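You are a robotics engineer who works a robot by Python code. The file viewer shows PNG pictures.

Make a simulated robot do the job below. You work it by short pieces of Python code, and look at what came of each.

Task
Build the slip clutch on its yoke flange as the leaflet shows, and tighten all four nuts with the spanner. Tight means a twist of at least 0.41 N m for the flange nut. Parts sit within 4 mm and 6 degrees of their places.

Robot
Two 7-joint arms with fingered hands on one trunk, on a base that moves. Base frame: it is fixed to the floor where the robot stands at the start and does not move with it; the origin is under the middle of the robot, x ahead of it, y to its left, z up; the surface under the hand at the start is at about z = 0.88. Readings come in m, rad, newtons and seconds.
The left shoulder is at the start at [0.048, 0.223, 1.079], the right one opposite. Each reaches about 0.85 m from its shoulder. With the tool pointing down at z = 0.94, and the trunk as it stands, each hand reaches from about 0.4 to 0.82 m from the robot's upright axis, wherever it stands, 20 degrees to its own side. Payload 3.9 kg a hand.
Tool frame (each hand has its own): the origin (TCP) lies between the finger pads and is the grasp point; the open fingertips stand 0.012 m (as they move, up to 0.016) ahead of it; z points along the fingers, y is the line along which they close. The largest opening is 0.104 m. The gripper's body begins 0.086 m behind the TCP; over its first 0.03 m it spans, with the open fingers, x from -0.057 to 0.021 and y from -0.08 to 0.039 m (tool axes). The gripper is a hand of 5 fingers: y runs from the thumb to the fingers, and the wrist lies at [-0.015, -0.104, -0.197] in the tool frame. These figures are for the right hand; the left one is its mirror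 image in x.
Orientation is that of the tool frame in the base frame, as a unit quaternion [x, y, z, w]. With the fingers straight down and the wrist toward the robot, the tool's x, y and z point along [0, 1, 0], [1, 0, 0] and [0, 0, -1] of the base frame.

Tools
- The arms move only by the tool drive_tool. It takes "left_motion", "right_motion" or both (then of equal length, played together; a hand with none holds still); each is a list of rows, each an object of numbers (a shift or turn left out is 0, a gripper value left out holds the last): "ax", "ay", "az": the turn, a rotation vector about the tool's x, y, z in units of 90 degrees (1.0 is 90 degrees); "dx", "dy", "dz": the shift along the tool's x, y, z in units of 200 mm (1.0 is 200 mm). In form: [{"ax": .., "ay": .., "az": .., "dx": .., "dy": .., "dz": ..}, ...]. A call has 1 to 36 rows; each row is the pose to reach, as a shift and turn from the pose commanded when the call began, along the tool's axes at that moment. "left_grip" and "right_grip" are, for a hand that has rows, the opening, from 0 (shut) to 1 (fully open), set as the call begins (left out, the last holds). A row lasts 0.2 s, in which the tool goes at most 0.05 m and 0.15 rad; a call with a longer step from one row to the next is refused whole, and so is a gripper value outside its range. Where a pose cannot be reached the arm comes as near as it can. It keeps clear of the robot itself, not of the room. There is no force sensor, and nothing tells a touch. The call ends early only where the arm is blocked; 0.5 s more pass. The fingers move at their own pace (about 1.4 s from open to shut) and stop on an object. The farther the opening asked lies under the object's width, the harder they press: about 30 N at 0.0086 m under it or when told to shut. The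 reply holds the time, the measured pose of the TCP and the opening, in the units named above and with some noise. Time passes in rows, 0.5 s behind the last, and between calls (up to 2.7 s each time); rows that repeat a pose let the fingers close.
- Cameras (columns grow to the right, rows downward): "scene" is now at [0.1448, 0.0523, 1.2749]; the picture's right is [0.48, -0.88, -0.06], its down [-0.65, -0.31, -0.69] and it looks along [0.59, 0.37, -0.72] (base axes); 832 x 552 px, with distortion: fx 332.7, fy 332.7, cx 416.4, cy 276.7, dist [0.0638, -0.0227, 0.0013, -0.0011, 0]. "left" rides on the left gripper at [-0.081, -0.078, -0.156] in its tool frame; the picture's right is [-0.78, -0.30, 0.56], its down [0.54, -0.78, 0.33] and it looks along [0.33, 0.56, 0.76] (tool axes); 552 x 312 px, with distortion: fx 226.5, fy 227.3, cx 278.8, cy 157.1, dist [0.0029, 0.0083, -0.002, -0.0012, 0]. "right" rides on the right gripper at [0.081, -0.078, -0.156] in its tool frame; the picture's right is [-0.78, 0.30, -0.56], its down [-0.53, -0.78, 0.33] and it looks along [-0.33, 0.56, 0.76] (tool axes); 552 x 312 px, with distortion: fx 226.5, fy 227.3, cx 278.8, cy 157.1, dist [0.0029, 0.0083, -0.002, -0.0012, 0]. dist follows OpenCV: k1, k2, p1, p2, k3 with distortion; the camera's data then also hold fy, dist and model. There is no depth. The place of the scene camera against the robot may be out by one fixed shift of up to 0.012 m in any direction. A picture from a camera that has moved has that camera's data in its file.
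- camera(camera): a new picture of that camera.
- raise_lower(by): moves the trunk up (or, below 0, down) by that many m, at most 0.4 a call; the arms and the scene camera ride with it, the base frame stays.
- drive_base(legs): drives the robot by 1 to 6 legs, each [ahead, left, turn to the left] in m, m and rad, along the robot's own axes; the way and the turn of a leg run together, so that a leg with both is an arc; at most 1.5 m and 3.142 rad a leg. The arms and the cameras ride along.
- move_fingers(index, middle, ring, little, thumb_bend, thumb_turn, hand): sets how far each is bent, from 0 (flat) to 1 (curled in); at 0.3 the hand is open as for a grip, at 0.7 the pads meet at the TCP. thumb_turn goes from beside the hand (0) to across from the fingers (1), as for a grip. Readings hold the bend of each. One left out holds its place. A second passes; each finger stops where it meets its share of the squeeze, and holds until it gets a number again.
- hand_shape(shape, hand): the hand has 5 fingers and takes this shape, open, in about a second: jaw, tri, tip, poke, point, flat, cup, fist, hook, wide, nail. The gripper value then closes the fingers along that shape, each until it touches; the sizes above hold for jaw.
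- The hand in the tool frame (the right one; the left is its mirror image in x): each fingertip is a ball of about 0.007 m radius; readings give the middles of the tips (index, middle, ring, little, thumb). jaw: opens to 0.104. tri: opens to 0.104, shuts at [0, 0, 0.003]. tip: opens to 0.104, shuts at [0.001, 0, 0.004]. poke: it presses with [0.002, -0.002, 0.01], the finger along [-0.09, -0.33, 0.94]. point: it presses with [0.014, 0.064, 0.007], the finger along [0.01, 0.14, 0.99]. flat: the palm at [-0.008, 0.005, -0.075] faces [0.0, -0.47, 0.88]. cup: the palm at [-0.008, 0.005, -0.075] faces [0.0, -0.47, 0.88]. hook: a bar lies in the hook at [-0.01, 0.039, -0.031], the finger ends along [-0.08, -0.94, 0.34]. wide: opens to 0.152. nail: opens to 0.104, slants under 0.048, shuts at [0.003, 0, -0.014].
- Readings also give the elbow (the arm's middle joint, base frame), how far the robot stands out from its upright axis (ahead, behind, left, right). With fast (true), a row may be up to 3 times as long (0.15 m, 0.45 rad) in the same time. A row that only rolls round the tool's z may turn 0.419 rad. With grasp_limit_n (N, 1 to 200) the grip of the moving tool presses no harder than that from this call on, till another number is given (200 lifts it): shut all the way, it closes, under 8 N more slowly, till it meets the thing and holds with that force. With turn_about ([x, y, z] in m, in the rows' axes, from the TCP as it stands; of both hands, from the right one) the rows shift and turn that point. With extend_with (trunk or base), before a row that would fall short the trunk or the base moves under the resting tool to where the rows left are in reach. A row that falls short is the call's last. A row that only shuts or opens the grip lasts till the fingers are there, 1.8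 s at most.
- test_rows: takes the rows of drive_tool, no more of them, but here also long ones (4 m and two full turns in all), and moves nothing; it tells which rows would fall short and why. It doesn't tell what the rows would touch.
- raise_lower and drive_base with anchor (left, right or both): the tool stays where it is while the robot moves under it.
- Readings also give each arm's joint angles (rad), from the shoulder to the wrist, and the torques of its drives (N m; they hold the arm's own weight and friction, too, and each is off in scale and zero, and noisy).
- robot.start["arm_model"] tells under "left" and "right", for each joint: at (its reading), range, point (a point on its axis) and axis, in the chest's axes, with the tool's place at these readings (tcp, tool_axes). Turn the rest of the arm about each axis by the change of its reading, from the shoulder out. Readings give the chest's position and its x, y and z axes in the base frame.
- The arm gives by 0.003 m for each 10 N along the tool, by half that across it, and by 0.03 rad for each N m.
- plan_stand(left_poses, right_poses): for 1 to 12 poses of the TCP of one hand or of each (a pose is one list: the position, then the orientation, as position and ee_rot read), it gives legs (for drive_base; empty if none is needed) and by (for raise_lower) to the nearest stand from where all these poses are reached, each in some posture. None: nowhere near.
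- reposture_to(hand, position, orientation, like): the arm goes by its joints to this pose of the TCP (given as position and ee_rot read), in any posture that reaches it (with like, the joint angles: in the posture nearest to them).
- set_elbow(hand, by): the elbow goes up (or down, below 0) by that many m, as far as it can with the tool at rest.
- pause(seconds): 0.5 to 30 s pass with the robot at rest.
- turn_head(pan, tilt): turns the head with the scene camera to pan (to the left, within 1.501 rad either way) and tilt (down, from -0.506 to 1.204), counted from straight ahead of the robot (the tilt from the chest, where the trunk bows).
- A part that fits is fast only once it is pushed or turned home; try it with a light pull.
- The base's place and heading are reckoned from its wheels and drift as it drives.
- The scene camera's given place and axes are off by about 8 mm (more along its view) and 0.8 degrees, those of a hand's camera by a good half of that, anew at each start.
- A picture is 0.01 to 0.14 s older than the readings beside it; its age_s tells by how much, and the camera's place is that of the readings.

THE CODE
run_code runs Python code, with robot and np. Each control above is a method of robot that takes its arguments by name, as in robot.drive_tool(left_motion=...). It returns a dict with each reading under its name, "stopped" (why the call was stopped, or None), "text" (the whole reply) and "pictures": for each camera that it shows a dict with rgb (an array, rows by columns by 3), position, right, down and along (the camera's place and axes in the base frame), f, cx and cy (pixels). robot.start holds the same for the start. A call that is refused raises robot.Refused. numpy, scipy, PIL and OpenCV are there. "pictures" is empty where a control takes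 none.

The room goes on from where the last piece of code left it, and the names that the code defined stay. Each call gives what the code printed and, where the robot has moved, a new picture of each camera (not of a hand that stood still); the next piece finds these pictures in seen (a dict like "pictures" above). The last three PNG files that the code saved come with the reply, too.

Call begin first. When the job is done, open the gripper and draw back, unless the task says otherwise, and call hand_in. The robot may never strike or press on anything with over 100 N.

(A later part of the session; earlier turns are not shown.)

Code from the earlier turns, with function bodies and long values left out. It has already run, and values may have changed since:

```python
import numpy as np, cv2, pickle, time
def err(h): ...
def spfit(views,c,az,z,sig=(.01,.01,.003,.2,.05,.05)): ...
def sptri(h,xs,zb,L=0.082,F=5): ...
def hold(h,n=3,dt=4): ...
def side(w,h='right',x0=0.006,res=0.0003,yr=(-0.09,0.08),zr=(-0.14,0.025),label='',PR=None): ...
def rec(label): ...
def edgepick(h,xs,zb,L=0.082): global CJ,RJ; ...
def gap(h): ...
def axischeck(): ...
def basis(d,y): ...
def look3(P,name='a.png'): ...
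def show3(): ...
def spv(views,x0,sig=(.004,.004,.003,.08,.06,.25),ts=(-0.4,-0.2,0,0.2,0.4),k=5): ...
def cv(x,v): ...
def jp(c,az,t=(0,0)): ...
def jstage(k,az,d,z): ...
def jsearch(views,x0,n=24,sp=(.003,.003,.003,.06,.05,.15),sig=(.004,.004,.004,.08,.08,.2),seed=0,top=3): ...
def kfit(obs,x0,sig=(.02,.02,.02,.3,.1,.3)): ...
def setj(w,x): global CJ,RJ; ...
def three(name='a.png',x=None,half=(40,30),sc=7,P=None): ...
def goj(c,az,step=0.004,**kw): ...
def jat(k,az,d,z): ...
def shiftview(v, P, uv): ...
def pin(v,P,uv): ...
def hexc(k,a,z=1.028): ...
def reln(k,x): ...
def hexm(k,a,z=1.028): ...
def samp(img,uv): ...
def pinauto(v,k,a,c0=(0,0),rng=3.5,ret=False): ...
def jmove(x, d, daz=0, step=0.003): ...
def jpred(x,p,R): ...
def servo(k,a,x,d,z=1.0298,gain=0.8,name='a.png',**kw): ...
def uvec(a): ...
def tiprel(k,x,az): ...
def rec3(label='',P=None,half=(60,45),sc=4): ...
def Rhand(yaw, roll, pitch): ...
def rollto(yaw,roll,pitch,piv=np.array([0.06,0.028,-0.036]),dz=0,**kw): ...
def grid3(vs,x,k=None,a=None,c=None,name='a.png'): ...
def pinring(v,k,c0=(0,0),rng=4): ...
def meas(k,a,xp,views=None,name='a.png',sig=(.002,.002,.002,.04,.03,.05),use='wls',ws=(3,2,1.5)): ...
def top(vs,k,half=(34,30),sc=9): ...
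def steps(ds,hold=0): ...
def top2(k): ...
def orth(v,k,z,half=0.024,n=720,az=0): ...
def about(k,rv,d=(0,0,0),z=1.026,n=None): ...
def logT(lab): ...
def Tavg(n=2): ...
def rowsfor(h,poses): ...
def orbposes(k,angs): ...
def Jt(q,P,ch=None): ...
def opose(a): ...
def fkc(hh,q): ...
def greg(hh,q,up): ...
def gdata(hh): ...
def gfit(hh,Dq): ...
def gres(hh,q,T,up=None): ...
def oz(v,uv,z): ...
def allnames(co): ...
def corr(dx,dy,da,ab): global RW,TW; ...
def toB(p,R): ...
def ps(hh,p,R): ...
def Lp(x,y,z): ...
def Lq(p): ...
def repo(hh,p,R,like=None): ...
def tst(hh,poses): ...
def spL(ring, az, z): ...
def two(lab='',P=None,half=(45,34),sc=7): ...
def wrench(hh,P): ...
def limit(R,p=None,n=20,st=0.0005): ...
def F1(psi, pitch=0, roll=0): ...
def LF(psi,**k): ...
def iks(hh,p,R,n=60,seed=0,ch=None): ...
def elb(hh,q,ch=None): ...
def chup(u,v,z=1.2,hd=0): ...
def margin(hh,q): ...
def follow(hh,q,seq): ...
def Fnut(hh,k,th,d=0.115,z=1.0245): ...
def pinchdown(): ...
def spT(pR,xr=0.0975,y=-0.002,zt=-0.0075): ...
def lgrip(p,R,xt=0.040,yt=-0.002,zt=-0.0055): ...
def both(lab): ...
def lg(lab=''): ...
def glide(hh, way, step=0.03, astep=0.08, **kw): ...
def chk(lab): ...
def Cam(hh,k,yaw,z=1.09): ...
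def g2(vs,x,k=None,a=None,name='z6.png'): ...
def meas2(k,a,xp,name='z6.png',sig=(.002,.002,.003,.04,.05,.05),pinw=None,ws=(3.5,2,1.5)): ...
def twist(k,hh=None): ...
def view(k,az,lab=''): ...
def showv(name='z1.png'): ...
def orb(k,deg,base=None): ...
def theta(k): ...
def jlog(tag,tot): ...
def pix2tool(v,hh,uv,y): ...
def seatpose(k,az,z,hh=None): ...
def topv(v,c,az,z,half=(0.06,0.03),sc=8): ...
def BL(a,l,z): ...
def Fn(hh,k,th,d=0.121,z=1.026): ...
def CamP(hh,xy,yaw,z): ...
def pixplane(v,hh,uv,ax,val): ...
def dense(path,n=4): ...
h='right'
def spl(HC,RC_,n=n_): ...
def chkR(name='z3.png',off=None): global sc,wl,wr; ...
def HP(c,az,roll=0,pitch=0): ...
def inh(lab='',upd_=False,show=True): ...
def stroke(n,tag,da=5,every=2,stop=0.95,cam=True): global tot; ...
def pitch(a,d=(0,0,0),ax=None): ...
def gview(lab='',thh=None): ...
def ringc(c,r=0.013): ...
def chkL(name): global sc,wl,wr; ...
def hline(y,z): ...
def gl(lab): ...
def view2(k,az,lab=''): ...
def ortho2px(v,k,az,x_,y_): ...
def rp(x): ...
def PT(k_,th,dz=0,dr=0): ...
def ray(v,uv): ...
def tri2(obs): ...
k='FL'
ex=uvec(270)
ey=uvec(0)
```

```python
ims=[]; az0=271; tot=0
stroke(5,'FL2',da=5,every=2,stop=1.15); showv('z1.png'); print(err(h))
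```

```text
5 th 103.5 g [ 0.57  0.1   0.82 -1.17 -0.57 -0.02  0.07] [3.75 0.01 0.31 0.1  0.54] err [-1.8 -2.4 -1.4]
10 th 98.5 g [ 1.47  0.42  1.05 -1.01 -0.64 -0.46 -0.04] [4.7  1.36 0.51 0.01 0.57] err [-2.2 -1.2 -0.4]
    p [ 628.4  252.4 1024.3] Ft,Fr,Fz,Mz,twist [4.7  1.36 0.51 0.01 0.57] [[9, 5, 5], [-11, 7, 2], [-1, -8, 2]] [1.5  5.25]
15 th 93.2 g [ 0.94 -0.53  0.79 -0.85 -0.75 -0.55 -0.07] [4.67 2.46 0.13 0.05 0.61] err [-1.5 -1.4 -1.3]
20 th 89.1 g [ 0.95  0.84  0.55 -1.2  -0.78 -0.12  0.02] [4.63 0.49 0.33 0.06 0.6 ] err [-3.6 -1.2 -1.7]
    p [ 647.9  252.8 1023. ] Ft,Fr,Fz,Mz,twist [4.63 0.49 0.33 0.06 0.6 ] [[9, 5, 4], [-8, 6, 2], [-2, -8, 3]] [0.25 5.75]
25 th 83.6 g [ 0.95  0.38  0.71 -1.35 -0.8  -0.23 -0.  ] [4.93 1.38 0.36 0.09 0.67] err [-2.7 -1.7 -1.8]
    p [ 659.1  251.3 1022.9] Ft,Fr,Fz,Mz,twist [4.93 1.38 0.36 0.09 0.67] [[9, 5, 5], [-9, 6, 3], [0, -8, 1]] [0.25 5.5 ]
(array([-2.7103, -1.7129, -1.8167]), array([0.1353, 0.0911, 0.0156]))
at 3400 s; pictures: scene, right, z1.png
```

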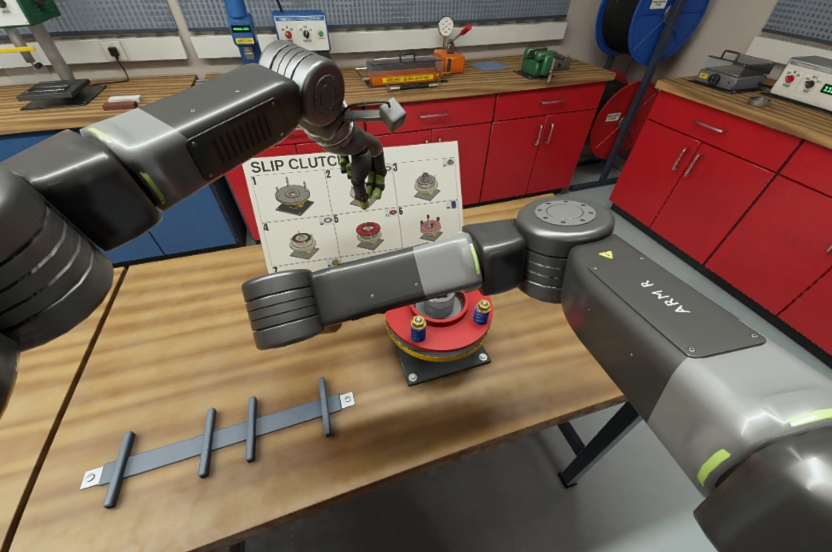

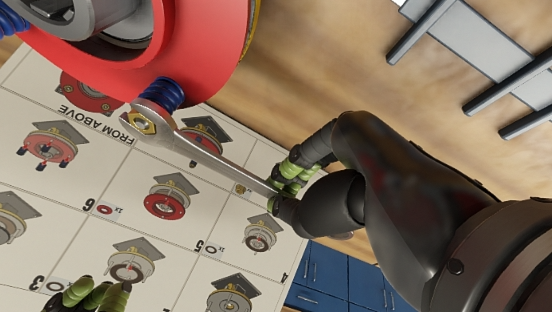

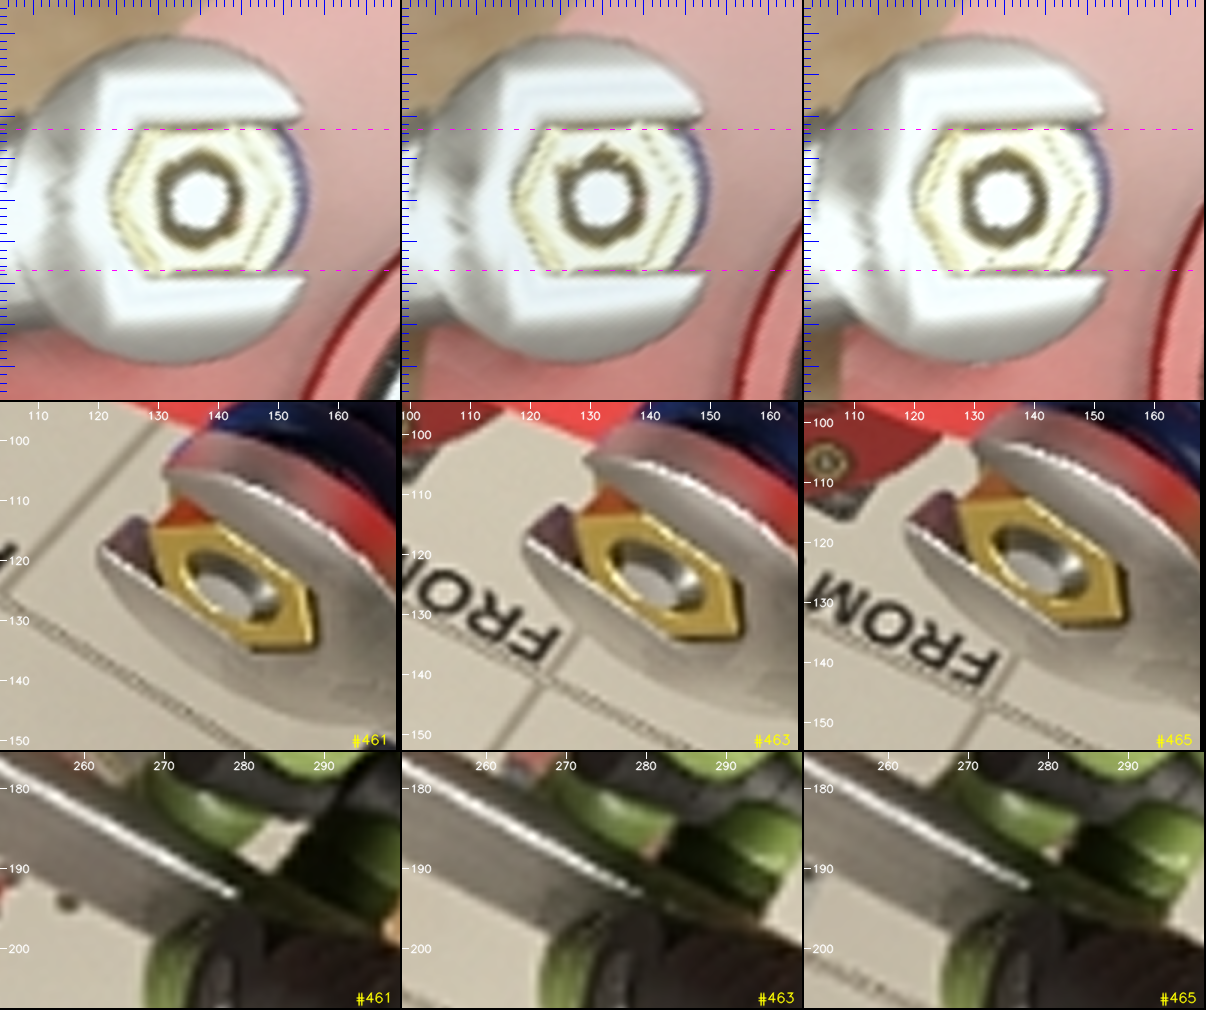

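```python
ims=[]
stroke(6,'FL2',da=4,every=2,stop=1.1); showv('z1.png'); print(err(h))
```

```text
29 th 79.8 g [ 1.38  0.87  0.38 -1.5  -0.96 -0.21 -0.05] [5.83 1.32 0.29 0.05 0.74] err [-3.2 -1.3 -0.2]
33 th 76.1 g [ 1.02  1.4   0.54 -1.5  -0.79  0.07  0.02] [4.77 0.12 0.74 0.07 0.63] err [-4.  -1.  -0.1]
    p [ 674.1  248.4 1024.6] Ft,Fr,Fz,Mz,twist [4.77 0.12 0.74 0.07 0.63] [[9, 5, 5], [-9, 6, 3], [0, -8, 1]] [0.  5.5]
37 th 71.9 g [ 1.43  1.24  0.45 -1.39 -0.84 -0.12  0.01] [4.91 1.   0.74 0.08 0.66] err [-3.5 -0.3 -0. ]
41 th 67.6 g [ 1.84  0.96  0.06 -1.42 -0.98 -0.27 -0.04] [5.46 1.89 0.59 0.08 0.71] err [-3.6 -1.7  1. ]
    p [ 690.2  242.1 1025.7] Ft,Fr,Fz,Mz,twist [5.46 1.89 0.59 0.08 0.71] [[9, 5, 5], [-9, 6, 3], [0, -7, 2]] [0.   5.25]
45 th 63.6 g [ 1.33  0.81  0.37 -1.1  -1.02 -0.77 -0.12] [5.79 3.98 0.02 0.06 0.74] err [-3.1 -0.2 -0. ]
49 th 60.1 g [ 1.14  2.36  0.01 -1.25 -0.92 -0.05 -0.01] [5.24 0.77 0.59 0.03 0.65] err [-2.8  2.6 -0.4]
    p [ 705.1  237.7 1024.3] Ft,Fr,Fz,Mz,twist [5.24 0.77 0.59 0.03 0.65] [[9, 5, 5], [-9, 6, 3], [-1, -7, 2]] [0.75 5.5 ]
(array([-2.8149,  2.6269, -0.4167]), array([-0.199 ,  0.0693, -0.0734]))
at 3405 s; pictures: scene, right, z1.png
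```

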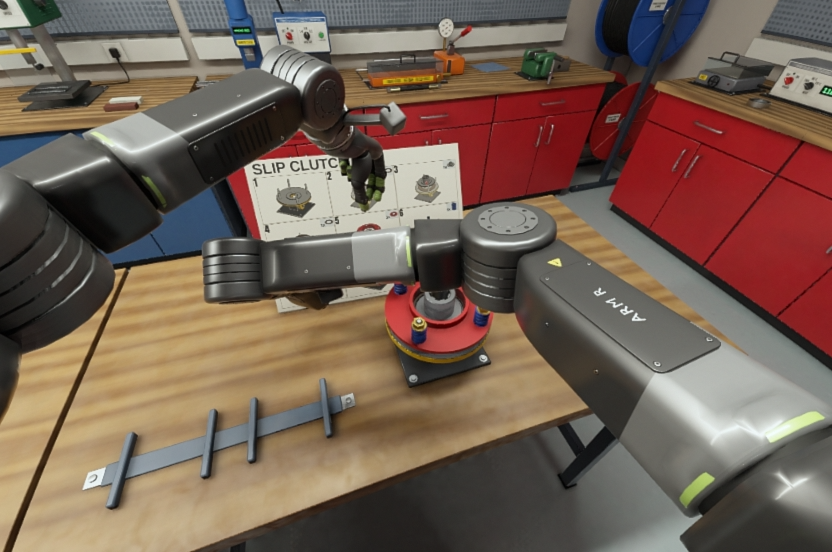

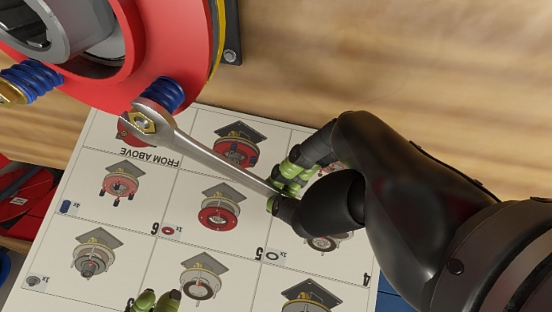

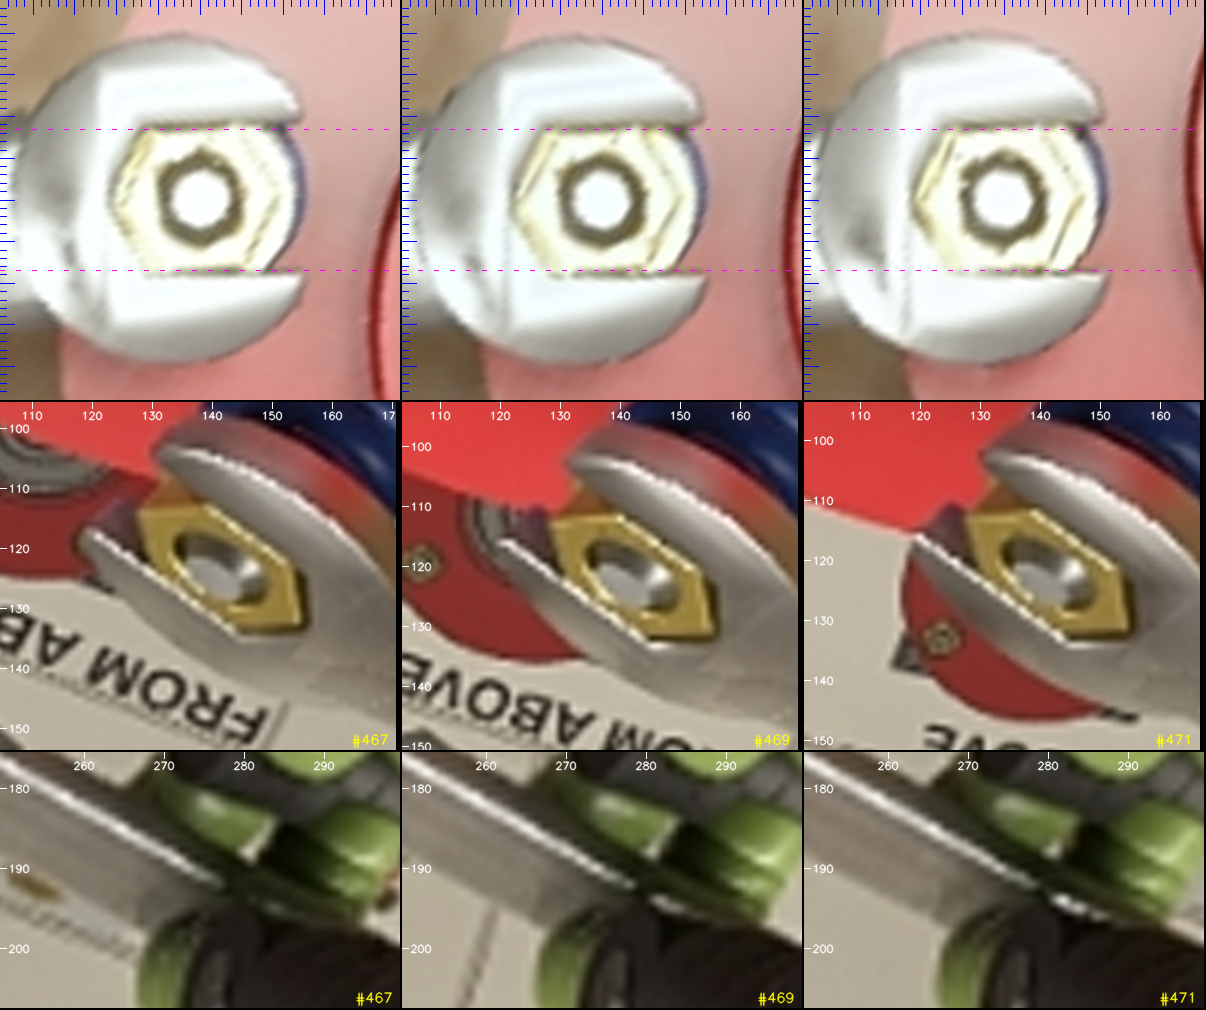

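```python
ims=[]
stroke(3,'FL2',da=3,every=1,stop=1.0); showv('z1.png'); print(err(h))
```

```text
52 th 56.6 g [ 0.86  2.39 -0.46 -1.53 -0.92 -0.02 -0.03] [ 5.82  0.78 -0.12  0.03  0.71] err [-2.4  1.   0.7]
    p [ 710.7  232.7 1025.4] Ft,Fr,Fz,Mz,twist [ 5.82  0.78 -0.12  0.03  0.71] [[10, 4, 5], [-9, 6, 3], [0, -8, 3]] [0.5 5.5]
55 th 53.9 g [ 1.78  2.47  0.05 -1.61 -0.72  0.54  0.08] [ 4.03 -1.54  2.01  0.09  0.56] err [-3.3  1.  -0. ]
    p [ 714.8  229.1 1024.7] Ft,Fr,Fz,Mz,twist [ 4.03 -1.54  2.01  0.09  0.56] [[10, 4, 5], [-9, 6, 3], [0, -8, 3]] [0.75 5.75]
58 th 50.1 g [ 1.41  1.97  0.01 -1.29 -0.79 -0.05 -0.09] [4.54 1.07 0.97 0.02 0.55] err [-1.8  0.2 -0.9]
    p [ 721.2  224.5 1023.8] Ft,Fr,Fz,Mz,twist [4.54 1.07 0.97 0.02 0.55] [[10, 4, 5], [-9, 6, 3], [0, -8, 3]] [0.5 5.5]
(array([-1.8401,  0.2035, -0.9167]), array([ 0.0398,  0.2024, -0.4142]))
at 3408 s; pictures: scene, right, z1.png
```

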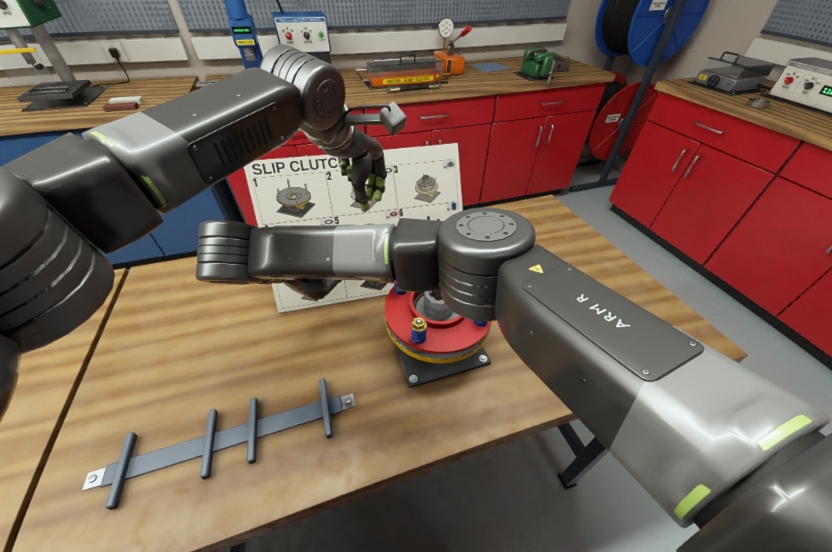

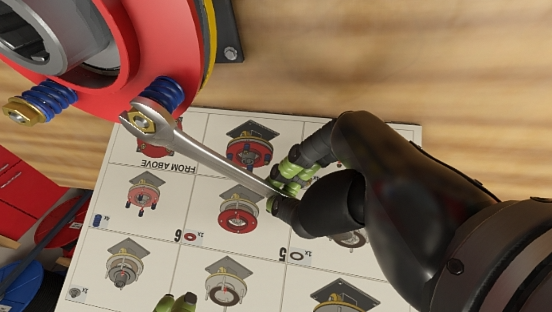

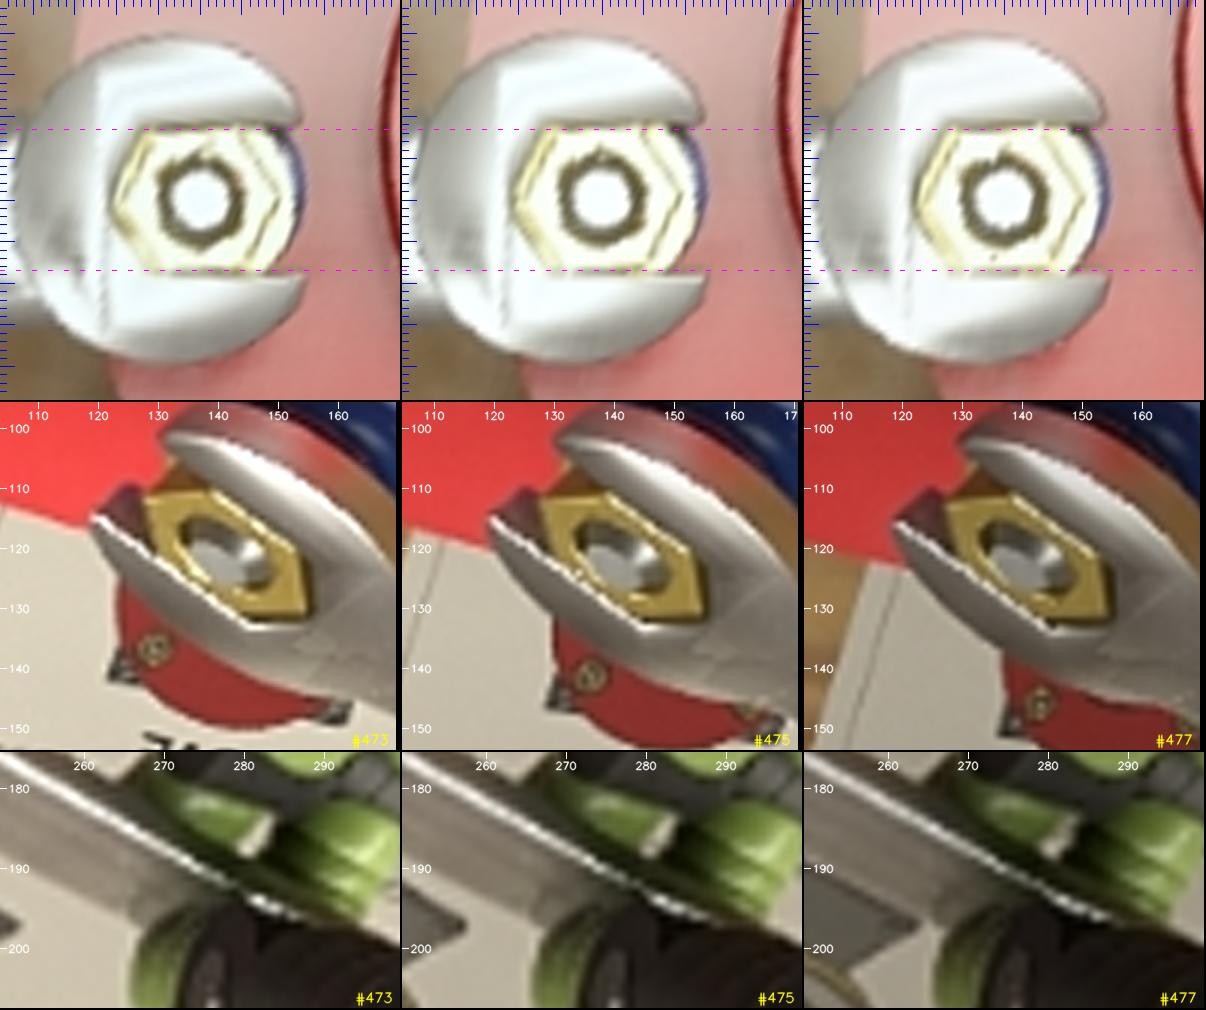

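```python
ims=[]
stroke(3,'FL2',da=3,every=1,stop=1.0); showv('z1.png'); print(err(h))
```

```text
61 th 48.0 g [ 1.18  3.28 -0.16 -1.55 -0.97  0.18 -0.01] [ 5.72 -0.01  1.06  0.04  0.7 ] err [-4.2  0.4 -0. ]
    p [ 723.4  220.5 1024.7] Ft,Fr,Fz,Mz,twist [ 5.72 -0.01  1.06  0.04  0.7 ] [[10, 4, 5], [-9, 6, 3], [0, -8, 3]] [0.75 5.75]
64 th 47.9 g [ 2.42  6.55 -1.05 -3.76 -2.23 -0.35 -0.15] [14.09  2.7   0.2   0.09  1.75] err [-6.7  6.6 -1.7]
    p [ 725.2  222.3 1023. ] Ft,Fr,Fz,Mz,twist [14.09  2.7   0.2   0.09  1.75] [[10, 4, 5], [-9, 6, 3], [0, -7, 2]] [3. 4.]
(array([-6.7085,  6.5851, -1.7167]), array([-0.0924,  0.1128, -0.0201]))
at 3410 s; pictures: scene, right, z1.png
```

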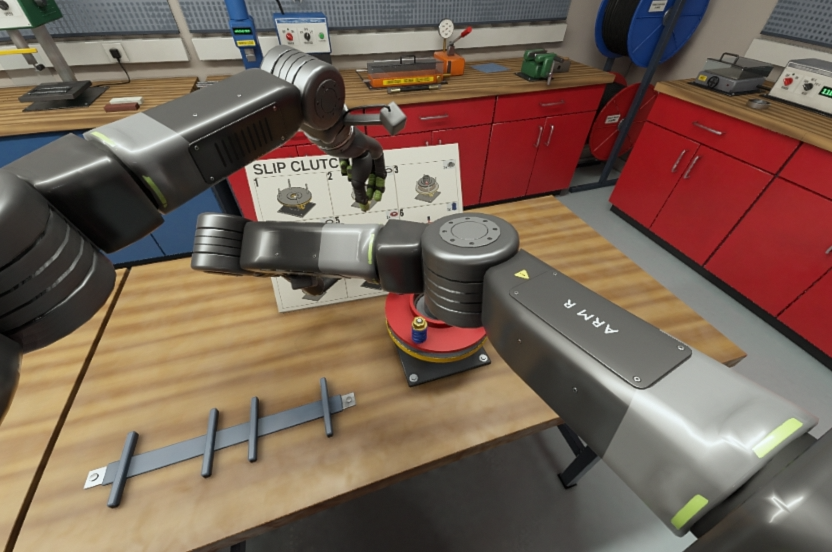

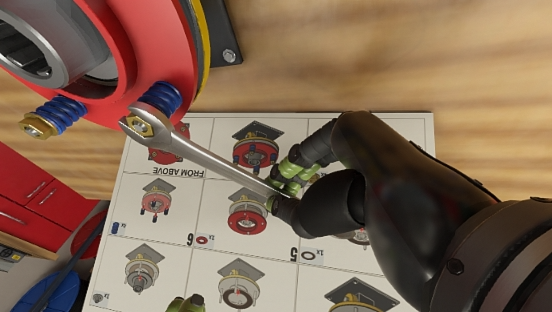

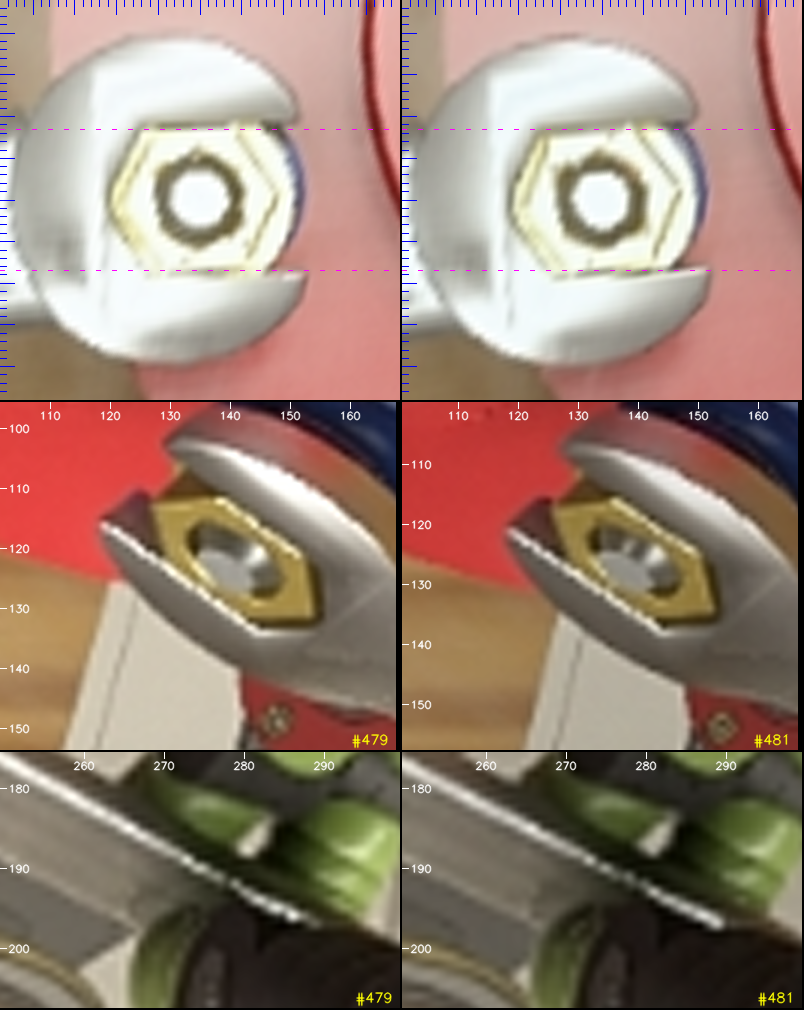

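```python
ims=[]
for a in [3.5,2.0,1.0]:
    about(k,[0,0,a]); print('err',err(h)[0].round(1),err(h)[1].round(2)); view2(k,211,'back')
showv('z1.png')
```

```text
err [-4.4  0.3 -0.2] [-0.19 -0.1  -0.07]
back p [ 722.4  221.1 1024.5] Ft,Fr,Fz,Mz,twist [5.03 0.83 0.23 0.04 0.62] [[10, 4, 5], [-9, 6, 3], [0, -7, 2]] [1.   4.75]
err [-0.9 -0.6  0.1] [-0.05 -0.07  0.  ]
back p [ 722.9  222.9 1024.8] Ft,Fr,Fz,Mz,twist [ 0.58 -1.24  1.33 -0.    0.06] [[10, 4, 5], [-9, 6, 3], [0, -7, 2]] [1.25 4.5 ]
err [-1.6 -1.2 -0.1] [-0.03 -0.06  0.02]
back p [ 720.6  223.7 1024.6] Ft,Fr,Fz,Mz,twist [ 0.26 -1.85  1.15  0.02  0.05] [[10, 4, 5], [-9, 6, 3], [0, -7, 2]] [1.25 4.25]
at 3413 s; pictures: scene, right, z1.png
```

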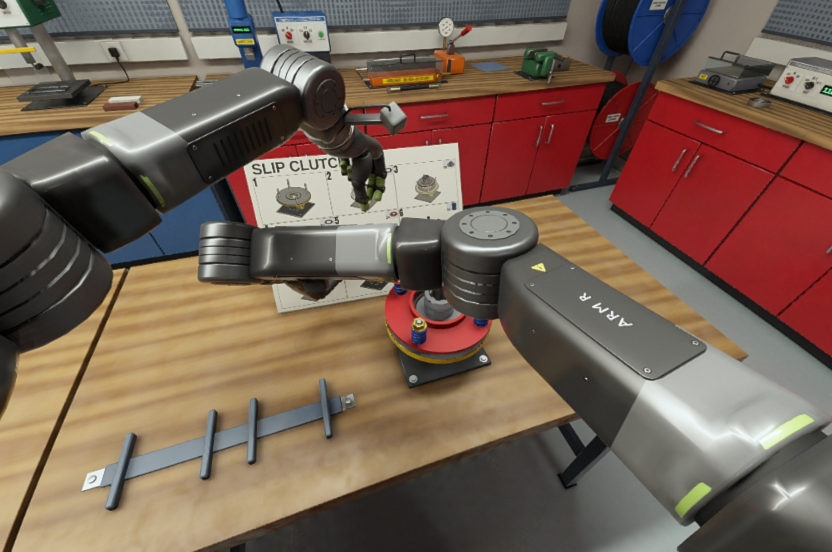

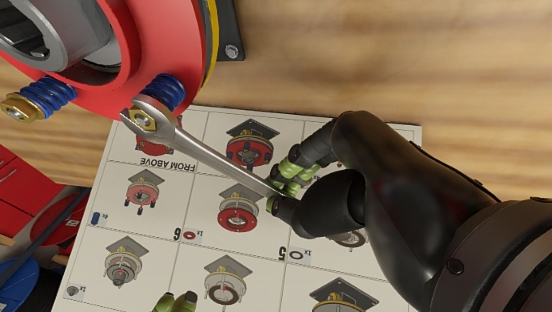

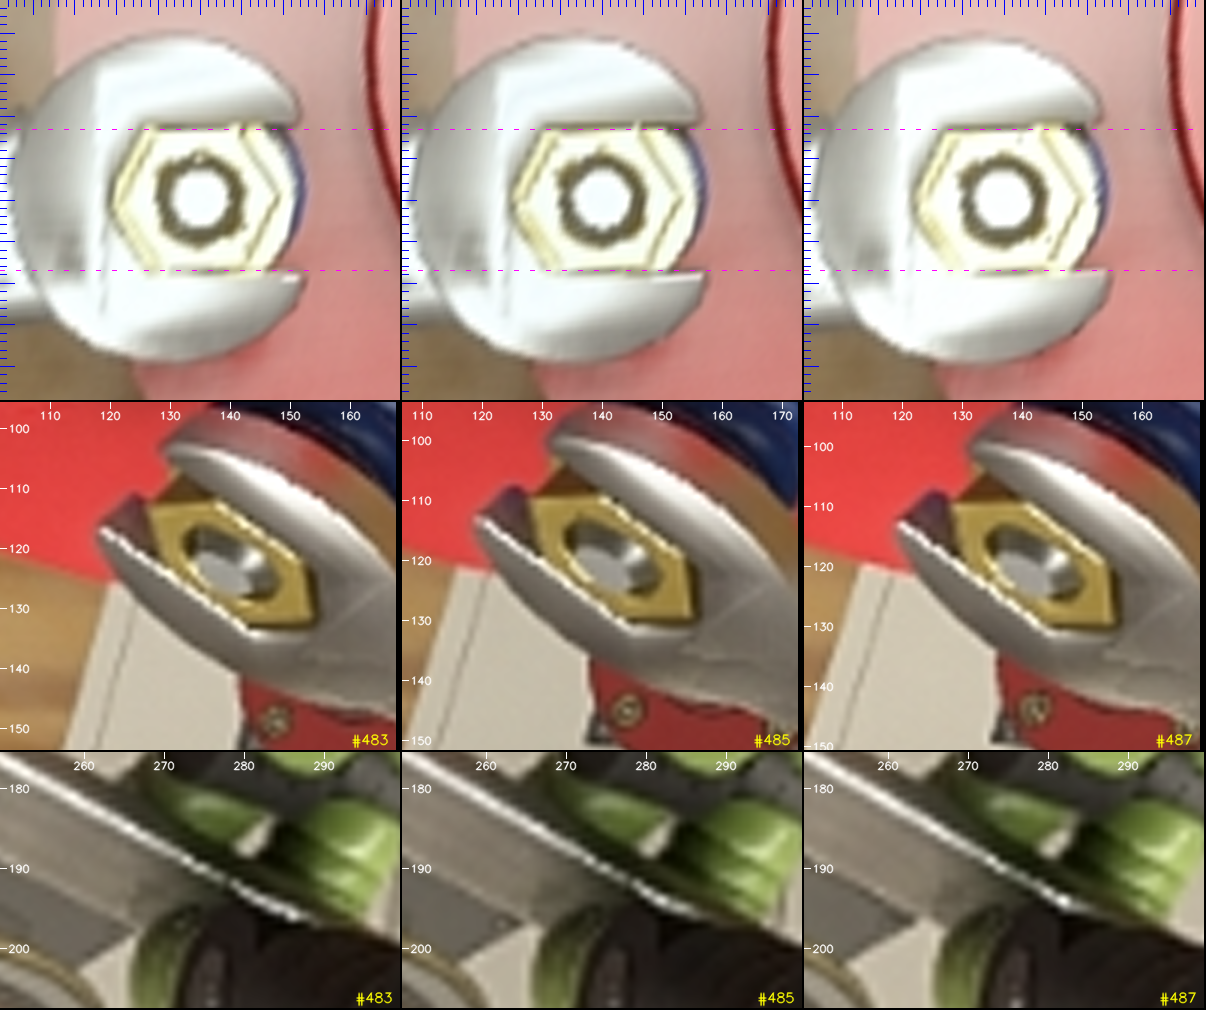

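```python
ims=[]
steps([-0.005*uvec(213)+np.array([0,0,0.002])]); view2(k,211,'out')
steps([-0.004*uvec(213)+np.array([0,0,0.006])]); view2(k,211,'out')
steps([-0.002*uvec(213)+np.array([0,0,0.007])]); view2(k,211,'up')
showv('z1.png')
```

```text
out p [ 726.   226.5 1025.2] Ft,Fr,Fz,Mz,twist [ 0.37  1.21  1.2  -0.04  0.01] [[10, 4, 5], [-9, 6, 3], [1, -8, 1]] [1.25 4.5 ]
out p [ 728.   228.1 1032.5] Ft,Fr,Fz,Mz,twist [0.25 1.71 1.5  0.02 0.05] [[10, 6, 5], [-9, 6, 3], [1, -8, 3]] [1.5 4.5]
up p [ 730.1  228.9 1039. ] Ft,Fr,Fz,Mz,twist [ 0.91  3.76  1.75 -0.    0.11] [[10, 6, 5], [-8, 5, 3], [3, -8, 3]] [1.5 4.5]
at 3416 s; pictures: scene, right, z1.png
```

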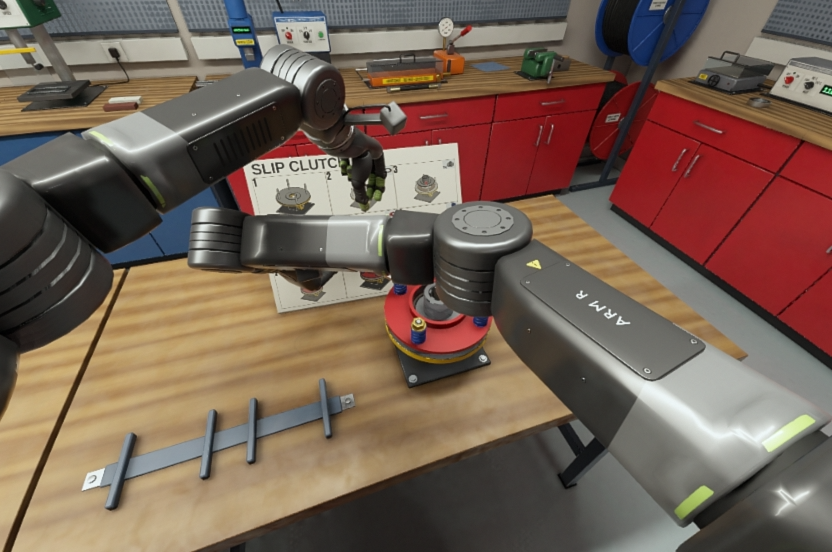

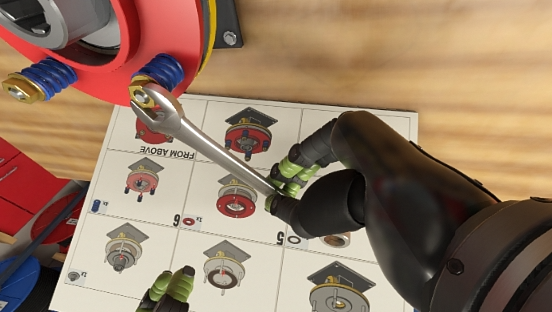

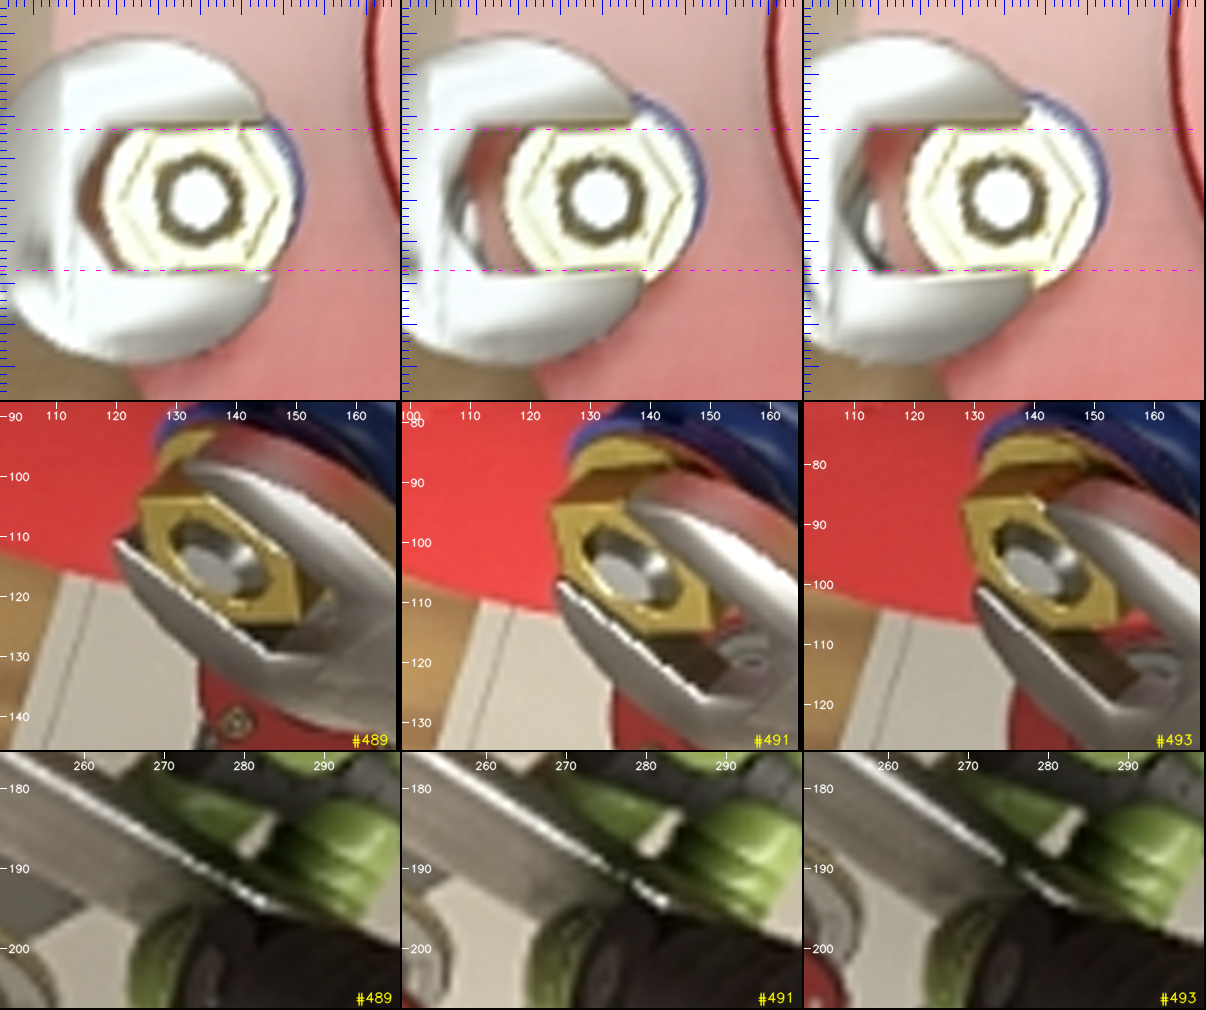

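```python
ims=[]
about(k,[0,0,-0.5],d=(0,0,-0.003)); view2(k,211,'dn')
steps([-0.003*uvec(212)]); view2(k,211,'out')
showv('z1.png')
```

```text
dn p [ 730.5  228.  1037. ] Ft,Fr,Fz,Mz,twist [1.1  2.63 1.   0.03 0.17] [[9, 6, 5], [-7, 5, 4], [3, -8, 3]] [1.25 4.25]
out p [ 731.9  228.8 1036.2] Ft,Fr,Fz,Mz,twist [2.25 7.89 0.63 0.   0.29] [[10, 6, 5], [-8, 6, 3], [3, -8, 3]] [1. 5.]
at 3418 s; pictures: scene, z1.png
```

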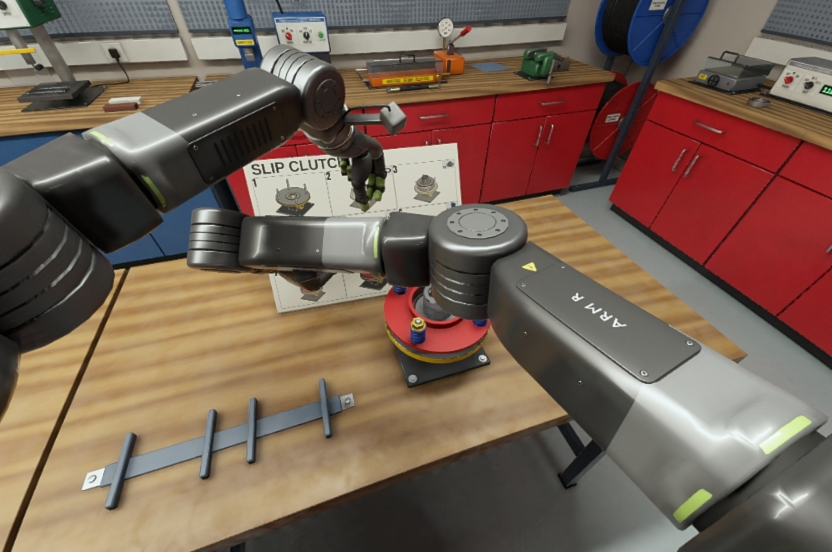

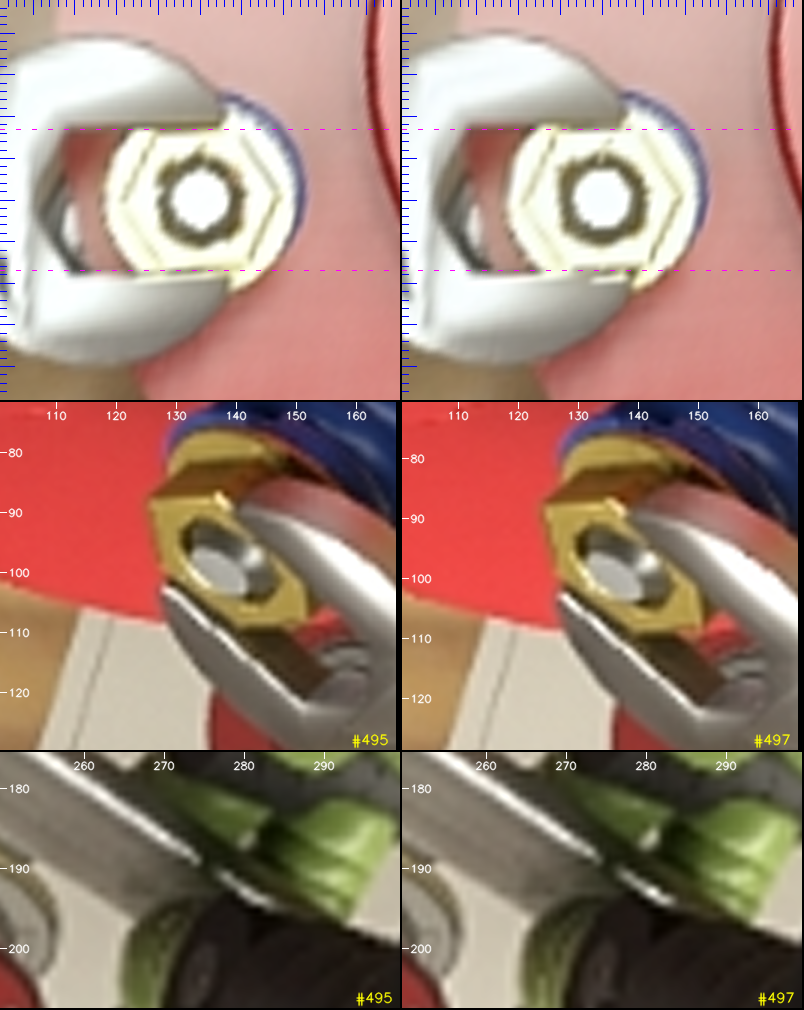

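```python
ims=[]
steps([0.003*uvec(212)]); steps([np.array([0,0,-0.008])]); view2(k,211,'level')
steps([-0.003*uvec(212)]); view2(k,211,'out')
showv('z1.png')
```

```text
level p [ 731.6  228.2 1027.8] Ft,Fr,Fz,Mz,twist [1.08 0.41 0.21 0.05 0.18] [[10, 5, 5], [-7, 6, 2], [1, -8, 3]] [1.25 4.25]
out p [ 732.2  228.3 1027.8] Ft,Fr,Fz,Mz,twist [2.15 6.82 0.22 0.04 0.32] [[10, 5, 5], [-7, 6, 2], [1, -8, 3]] [2.25 5.5 ]
at 3421 s; pictures: scene, right, z1.png
```

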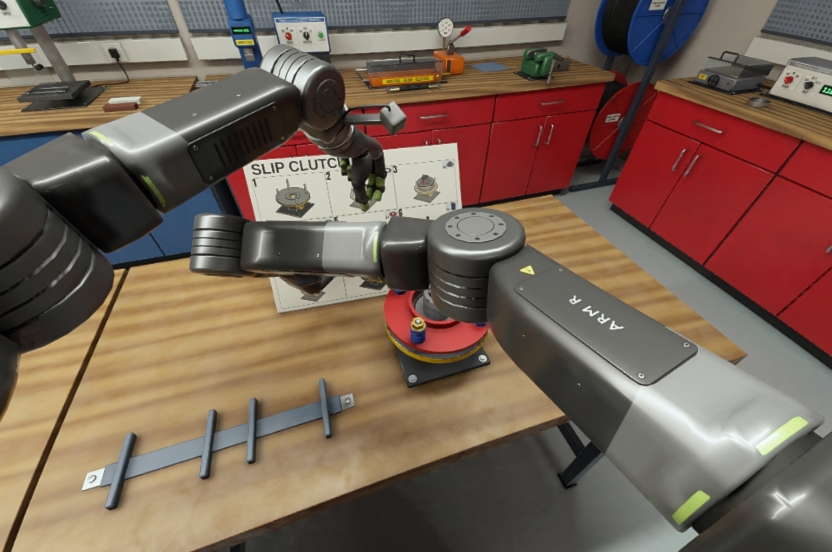

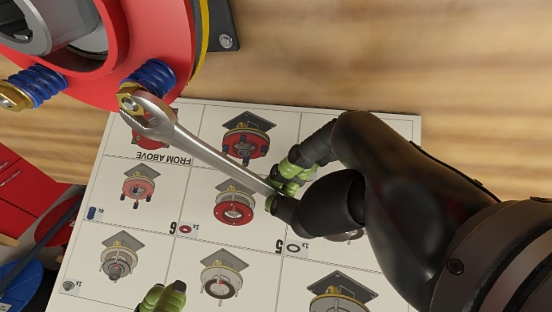

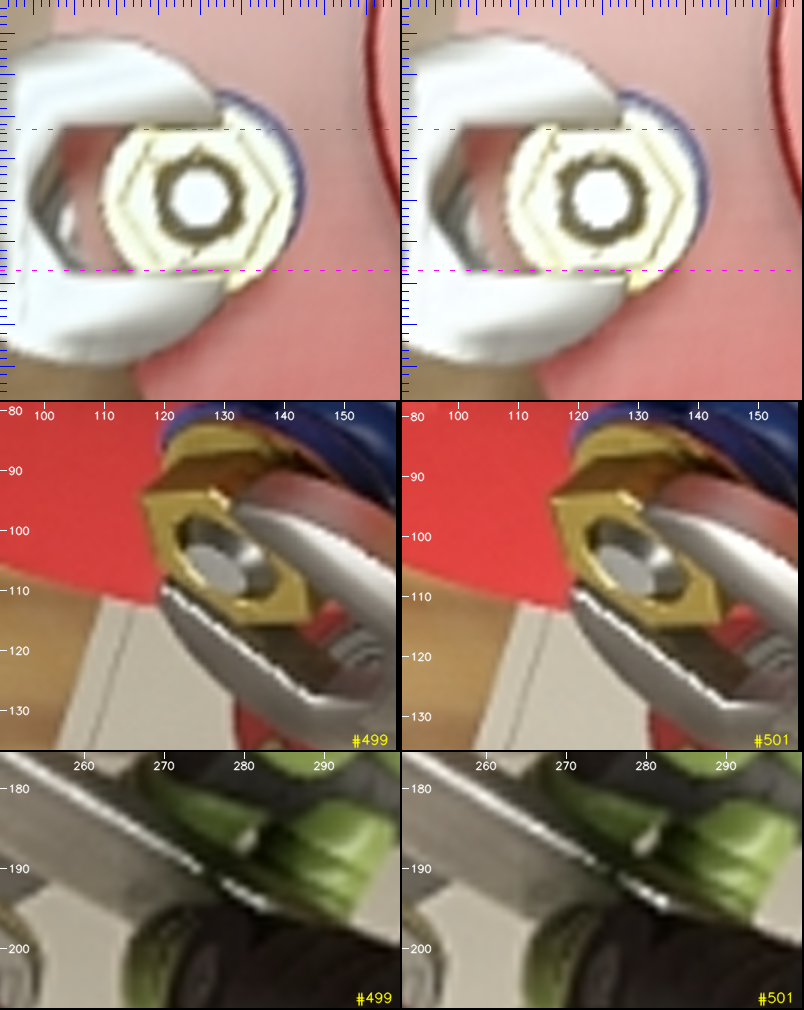

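```python
ims=[]
steps([0.0012*uvec(212)]); 
about(k,-2*uvec(212)); view2(k,211,'roll-2')
about(k,-1.5*uvec(212)); view2(k,211,'roll-3.5')
showv('z1.png')
```

```text
roll-2 p [ 731.   229.3 1029. ] Ft,Fr,Fz,Mz,twist [1.36 4.29 0.76 0.04 0.21] [[10, 5, 5], [-7, 6, 4], [0, -8, 3]] [2.25 5.5 ]
roll-3.5 p [ 732.5  228.9 1029.6] Ft,Fr,Fz,Mz,twist [1.71 4.18 0.98 0.04 0.25] [[10, 5, 5], [-7, 6, 4], [0, -8, 3]] [2.75 5.25]
at 3423 s; pictures: scene, right, z1.png
```

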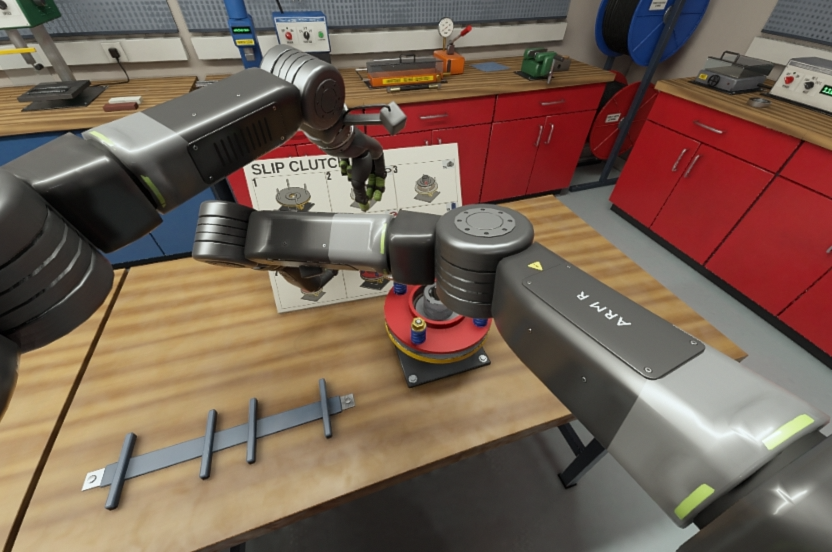

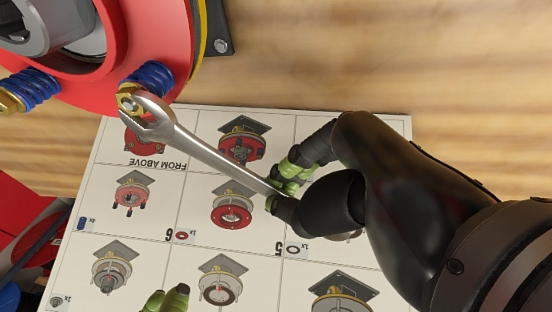

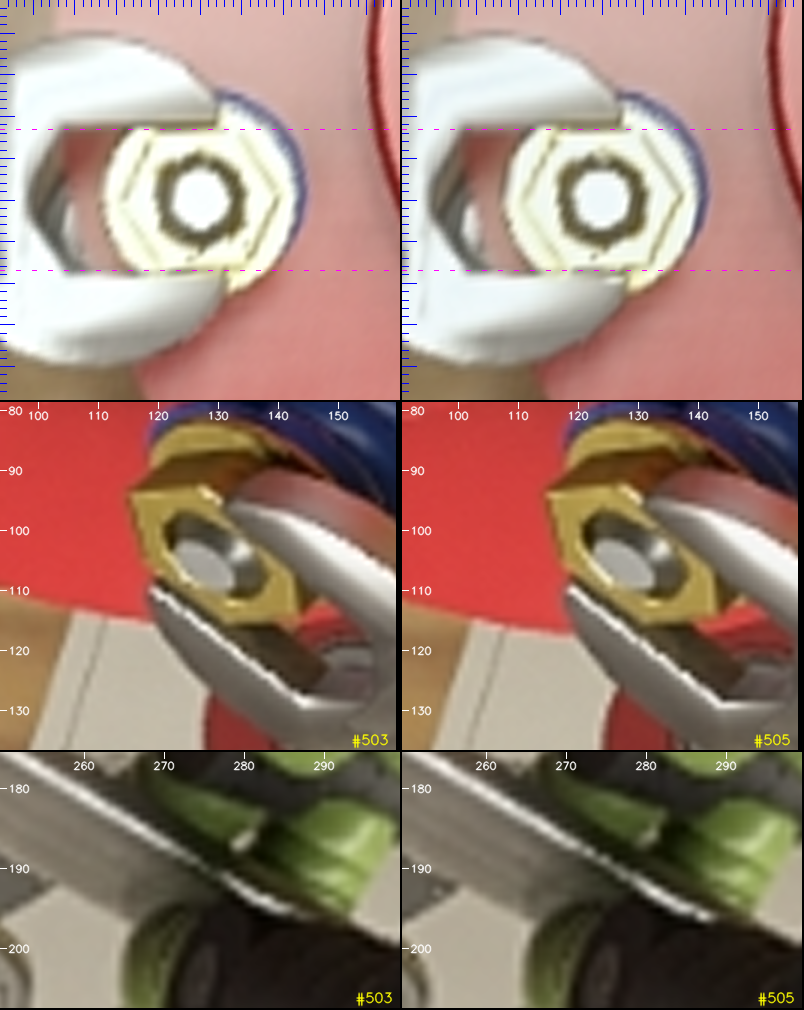

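```python
ims=[]
about(k,3.0*uvec(212)); about(k,[0,0,0.8]); view2(k,211,'yaw+.8')
about(k,[0,0,0.5],d=-0.002*uvec(212)); view2(k,211,'yaw+1.3')
showv('z1.png')
```

```text
yaw+.8 p [ 730.   230.1 1027.9] Ft,Fr,Fz,Mz,twist [ 0.28 -0.55  0.78  0.02  0.06] [[10, 5, 5], [-7, 6, 4], [0, -8, 3]] [2.75 5.25]
yaw+1.3 p [ 730.2  231.6 1028.9] Ft,Fr,Fz,Mz,twist [ 0.03 -0.17  1.2  -0.01 -0.  ] [[10, 6, 4], [-10, 6, 2], [0, -8, 3]] [2.75 5.25]
at 3426 s; pictures: scene, right, z1.png
```

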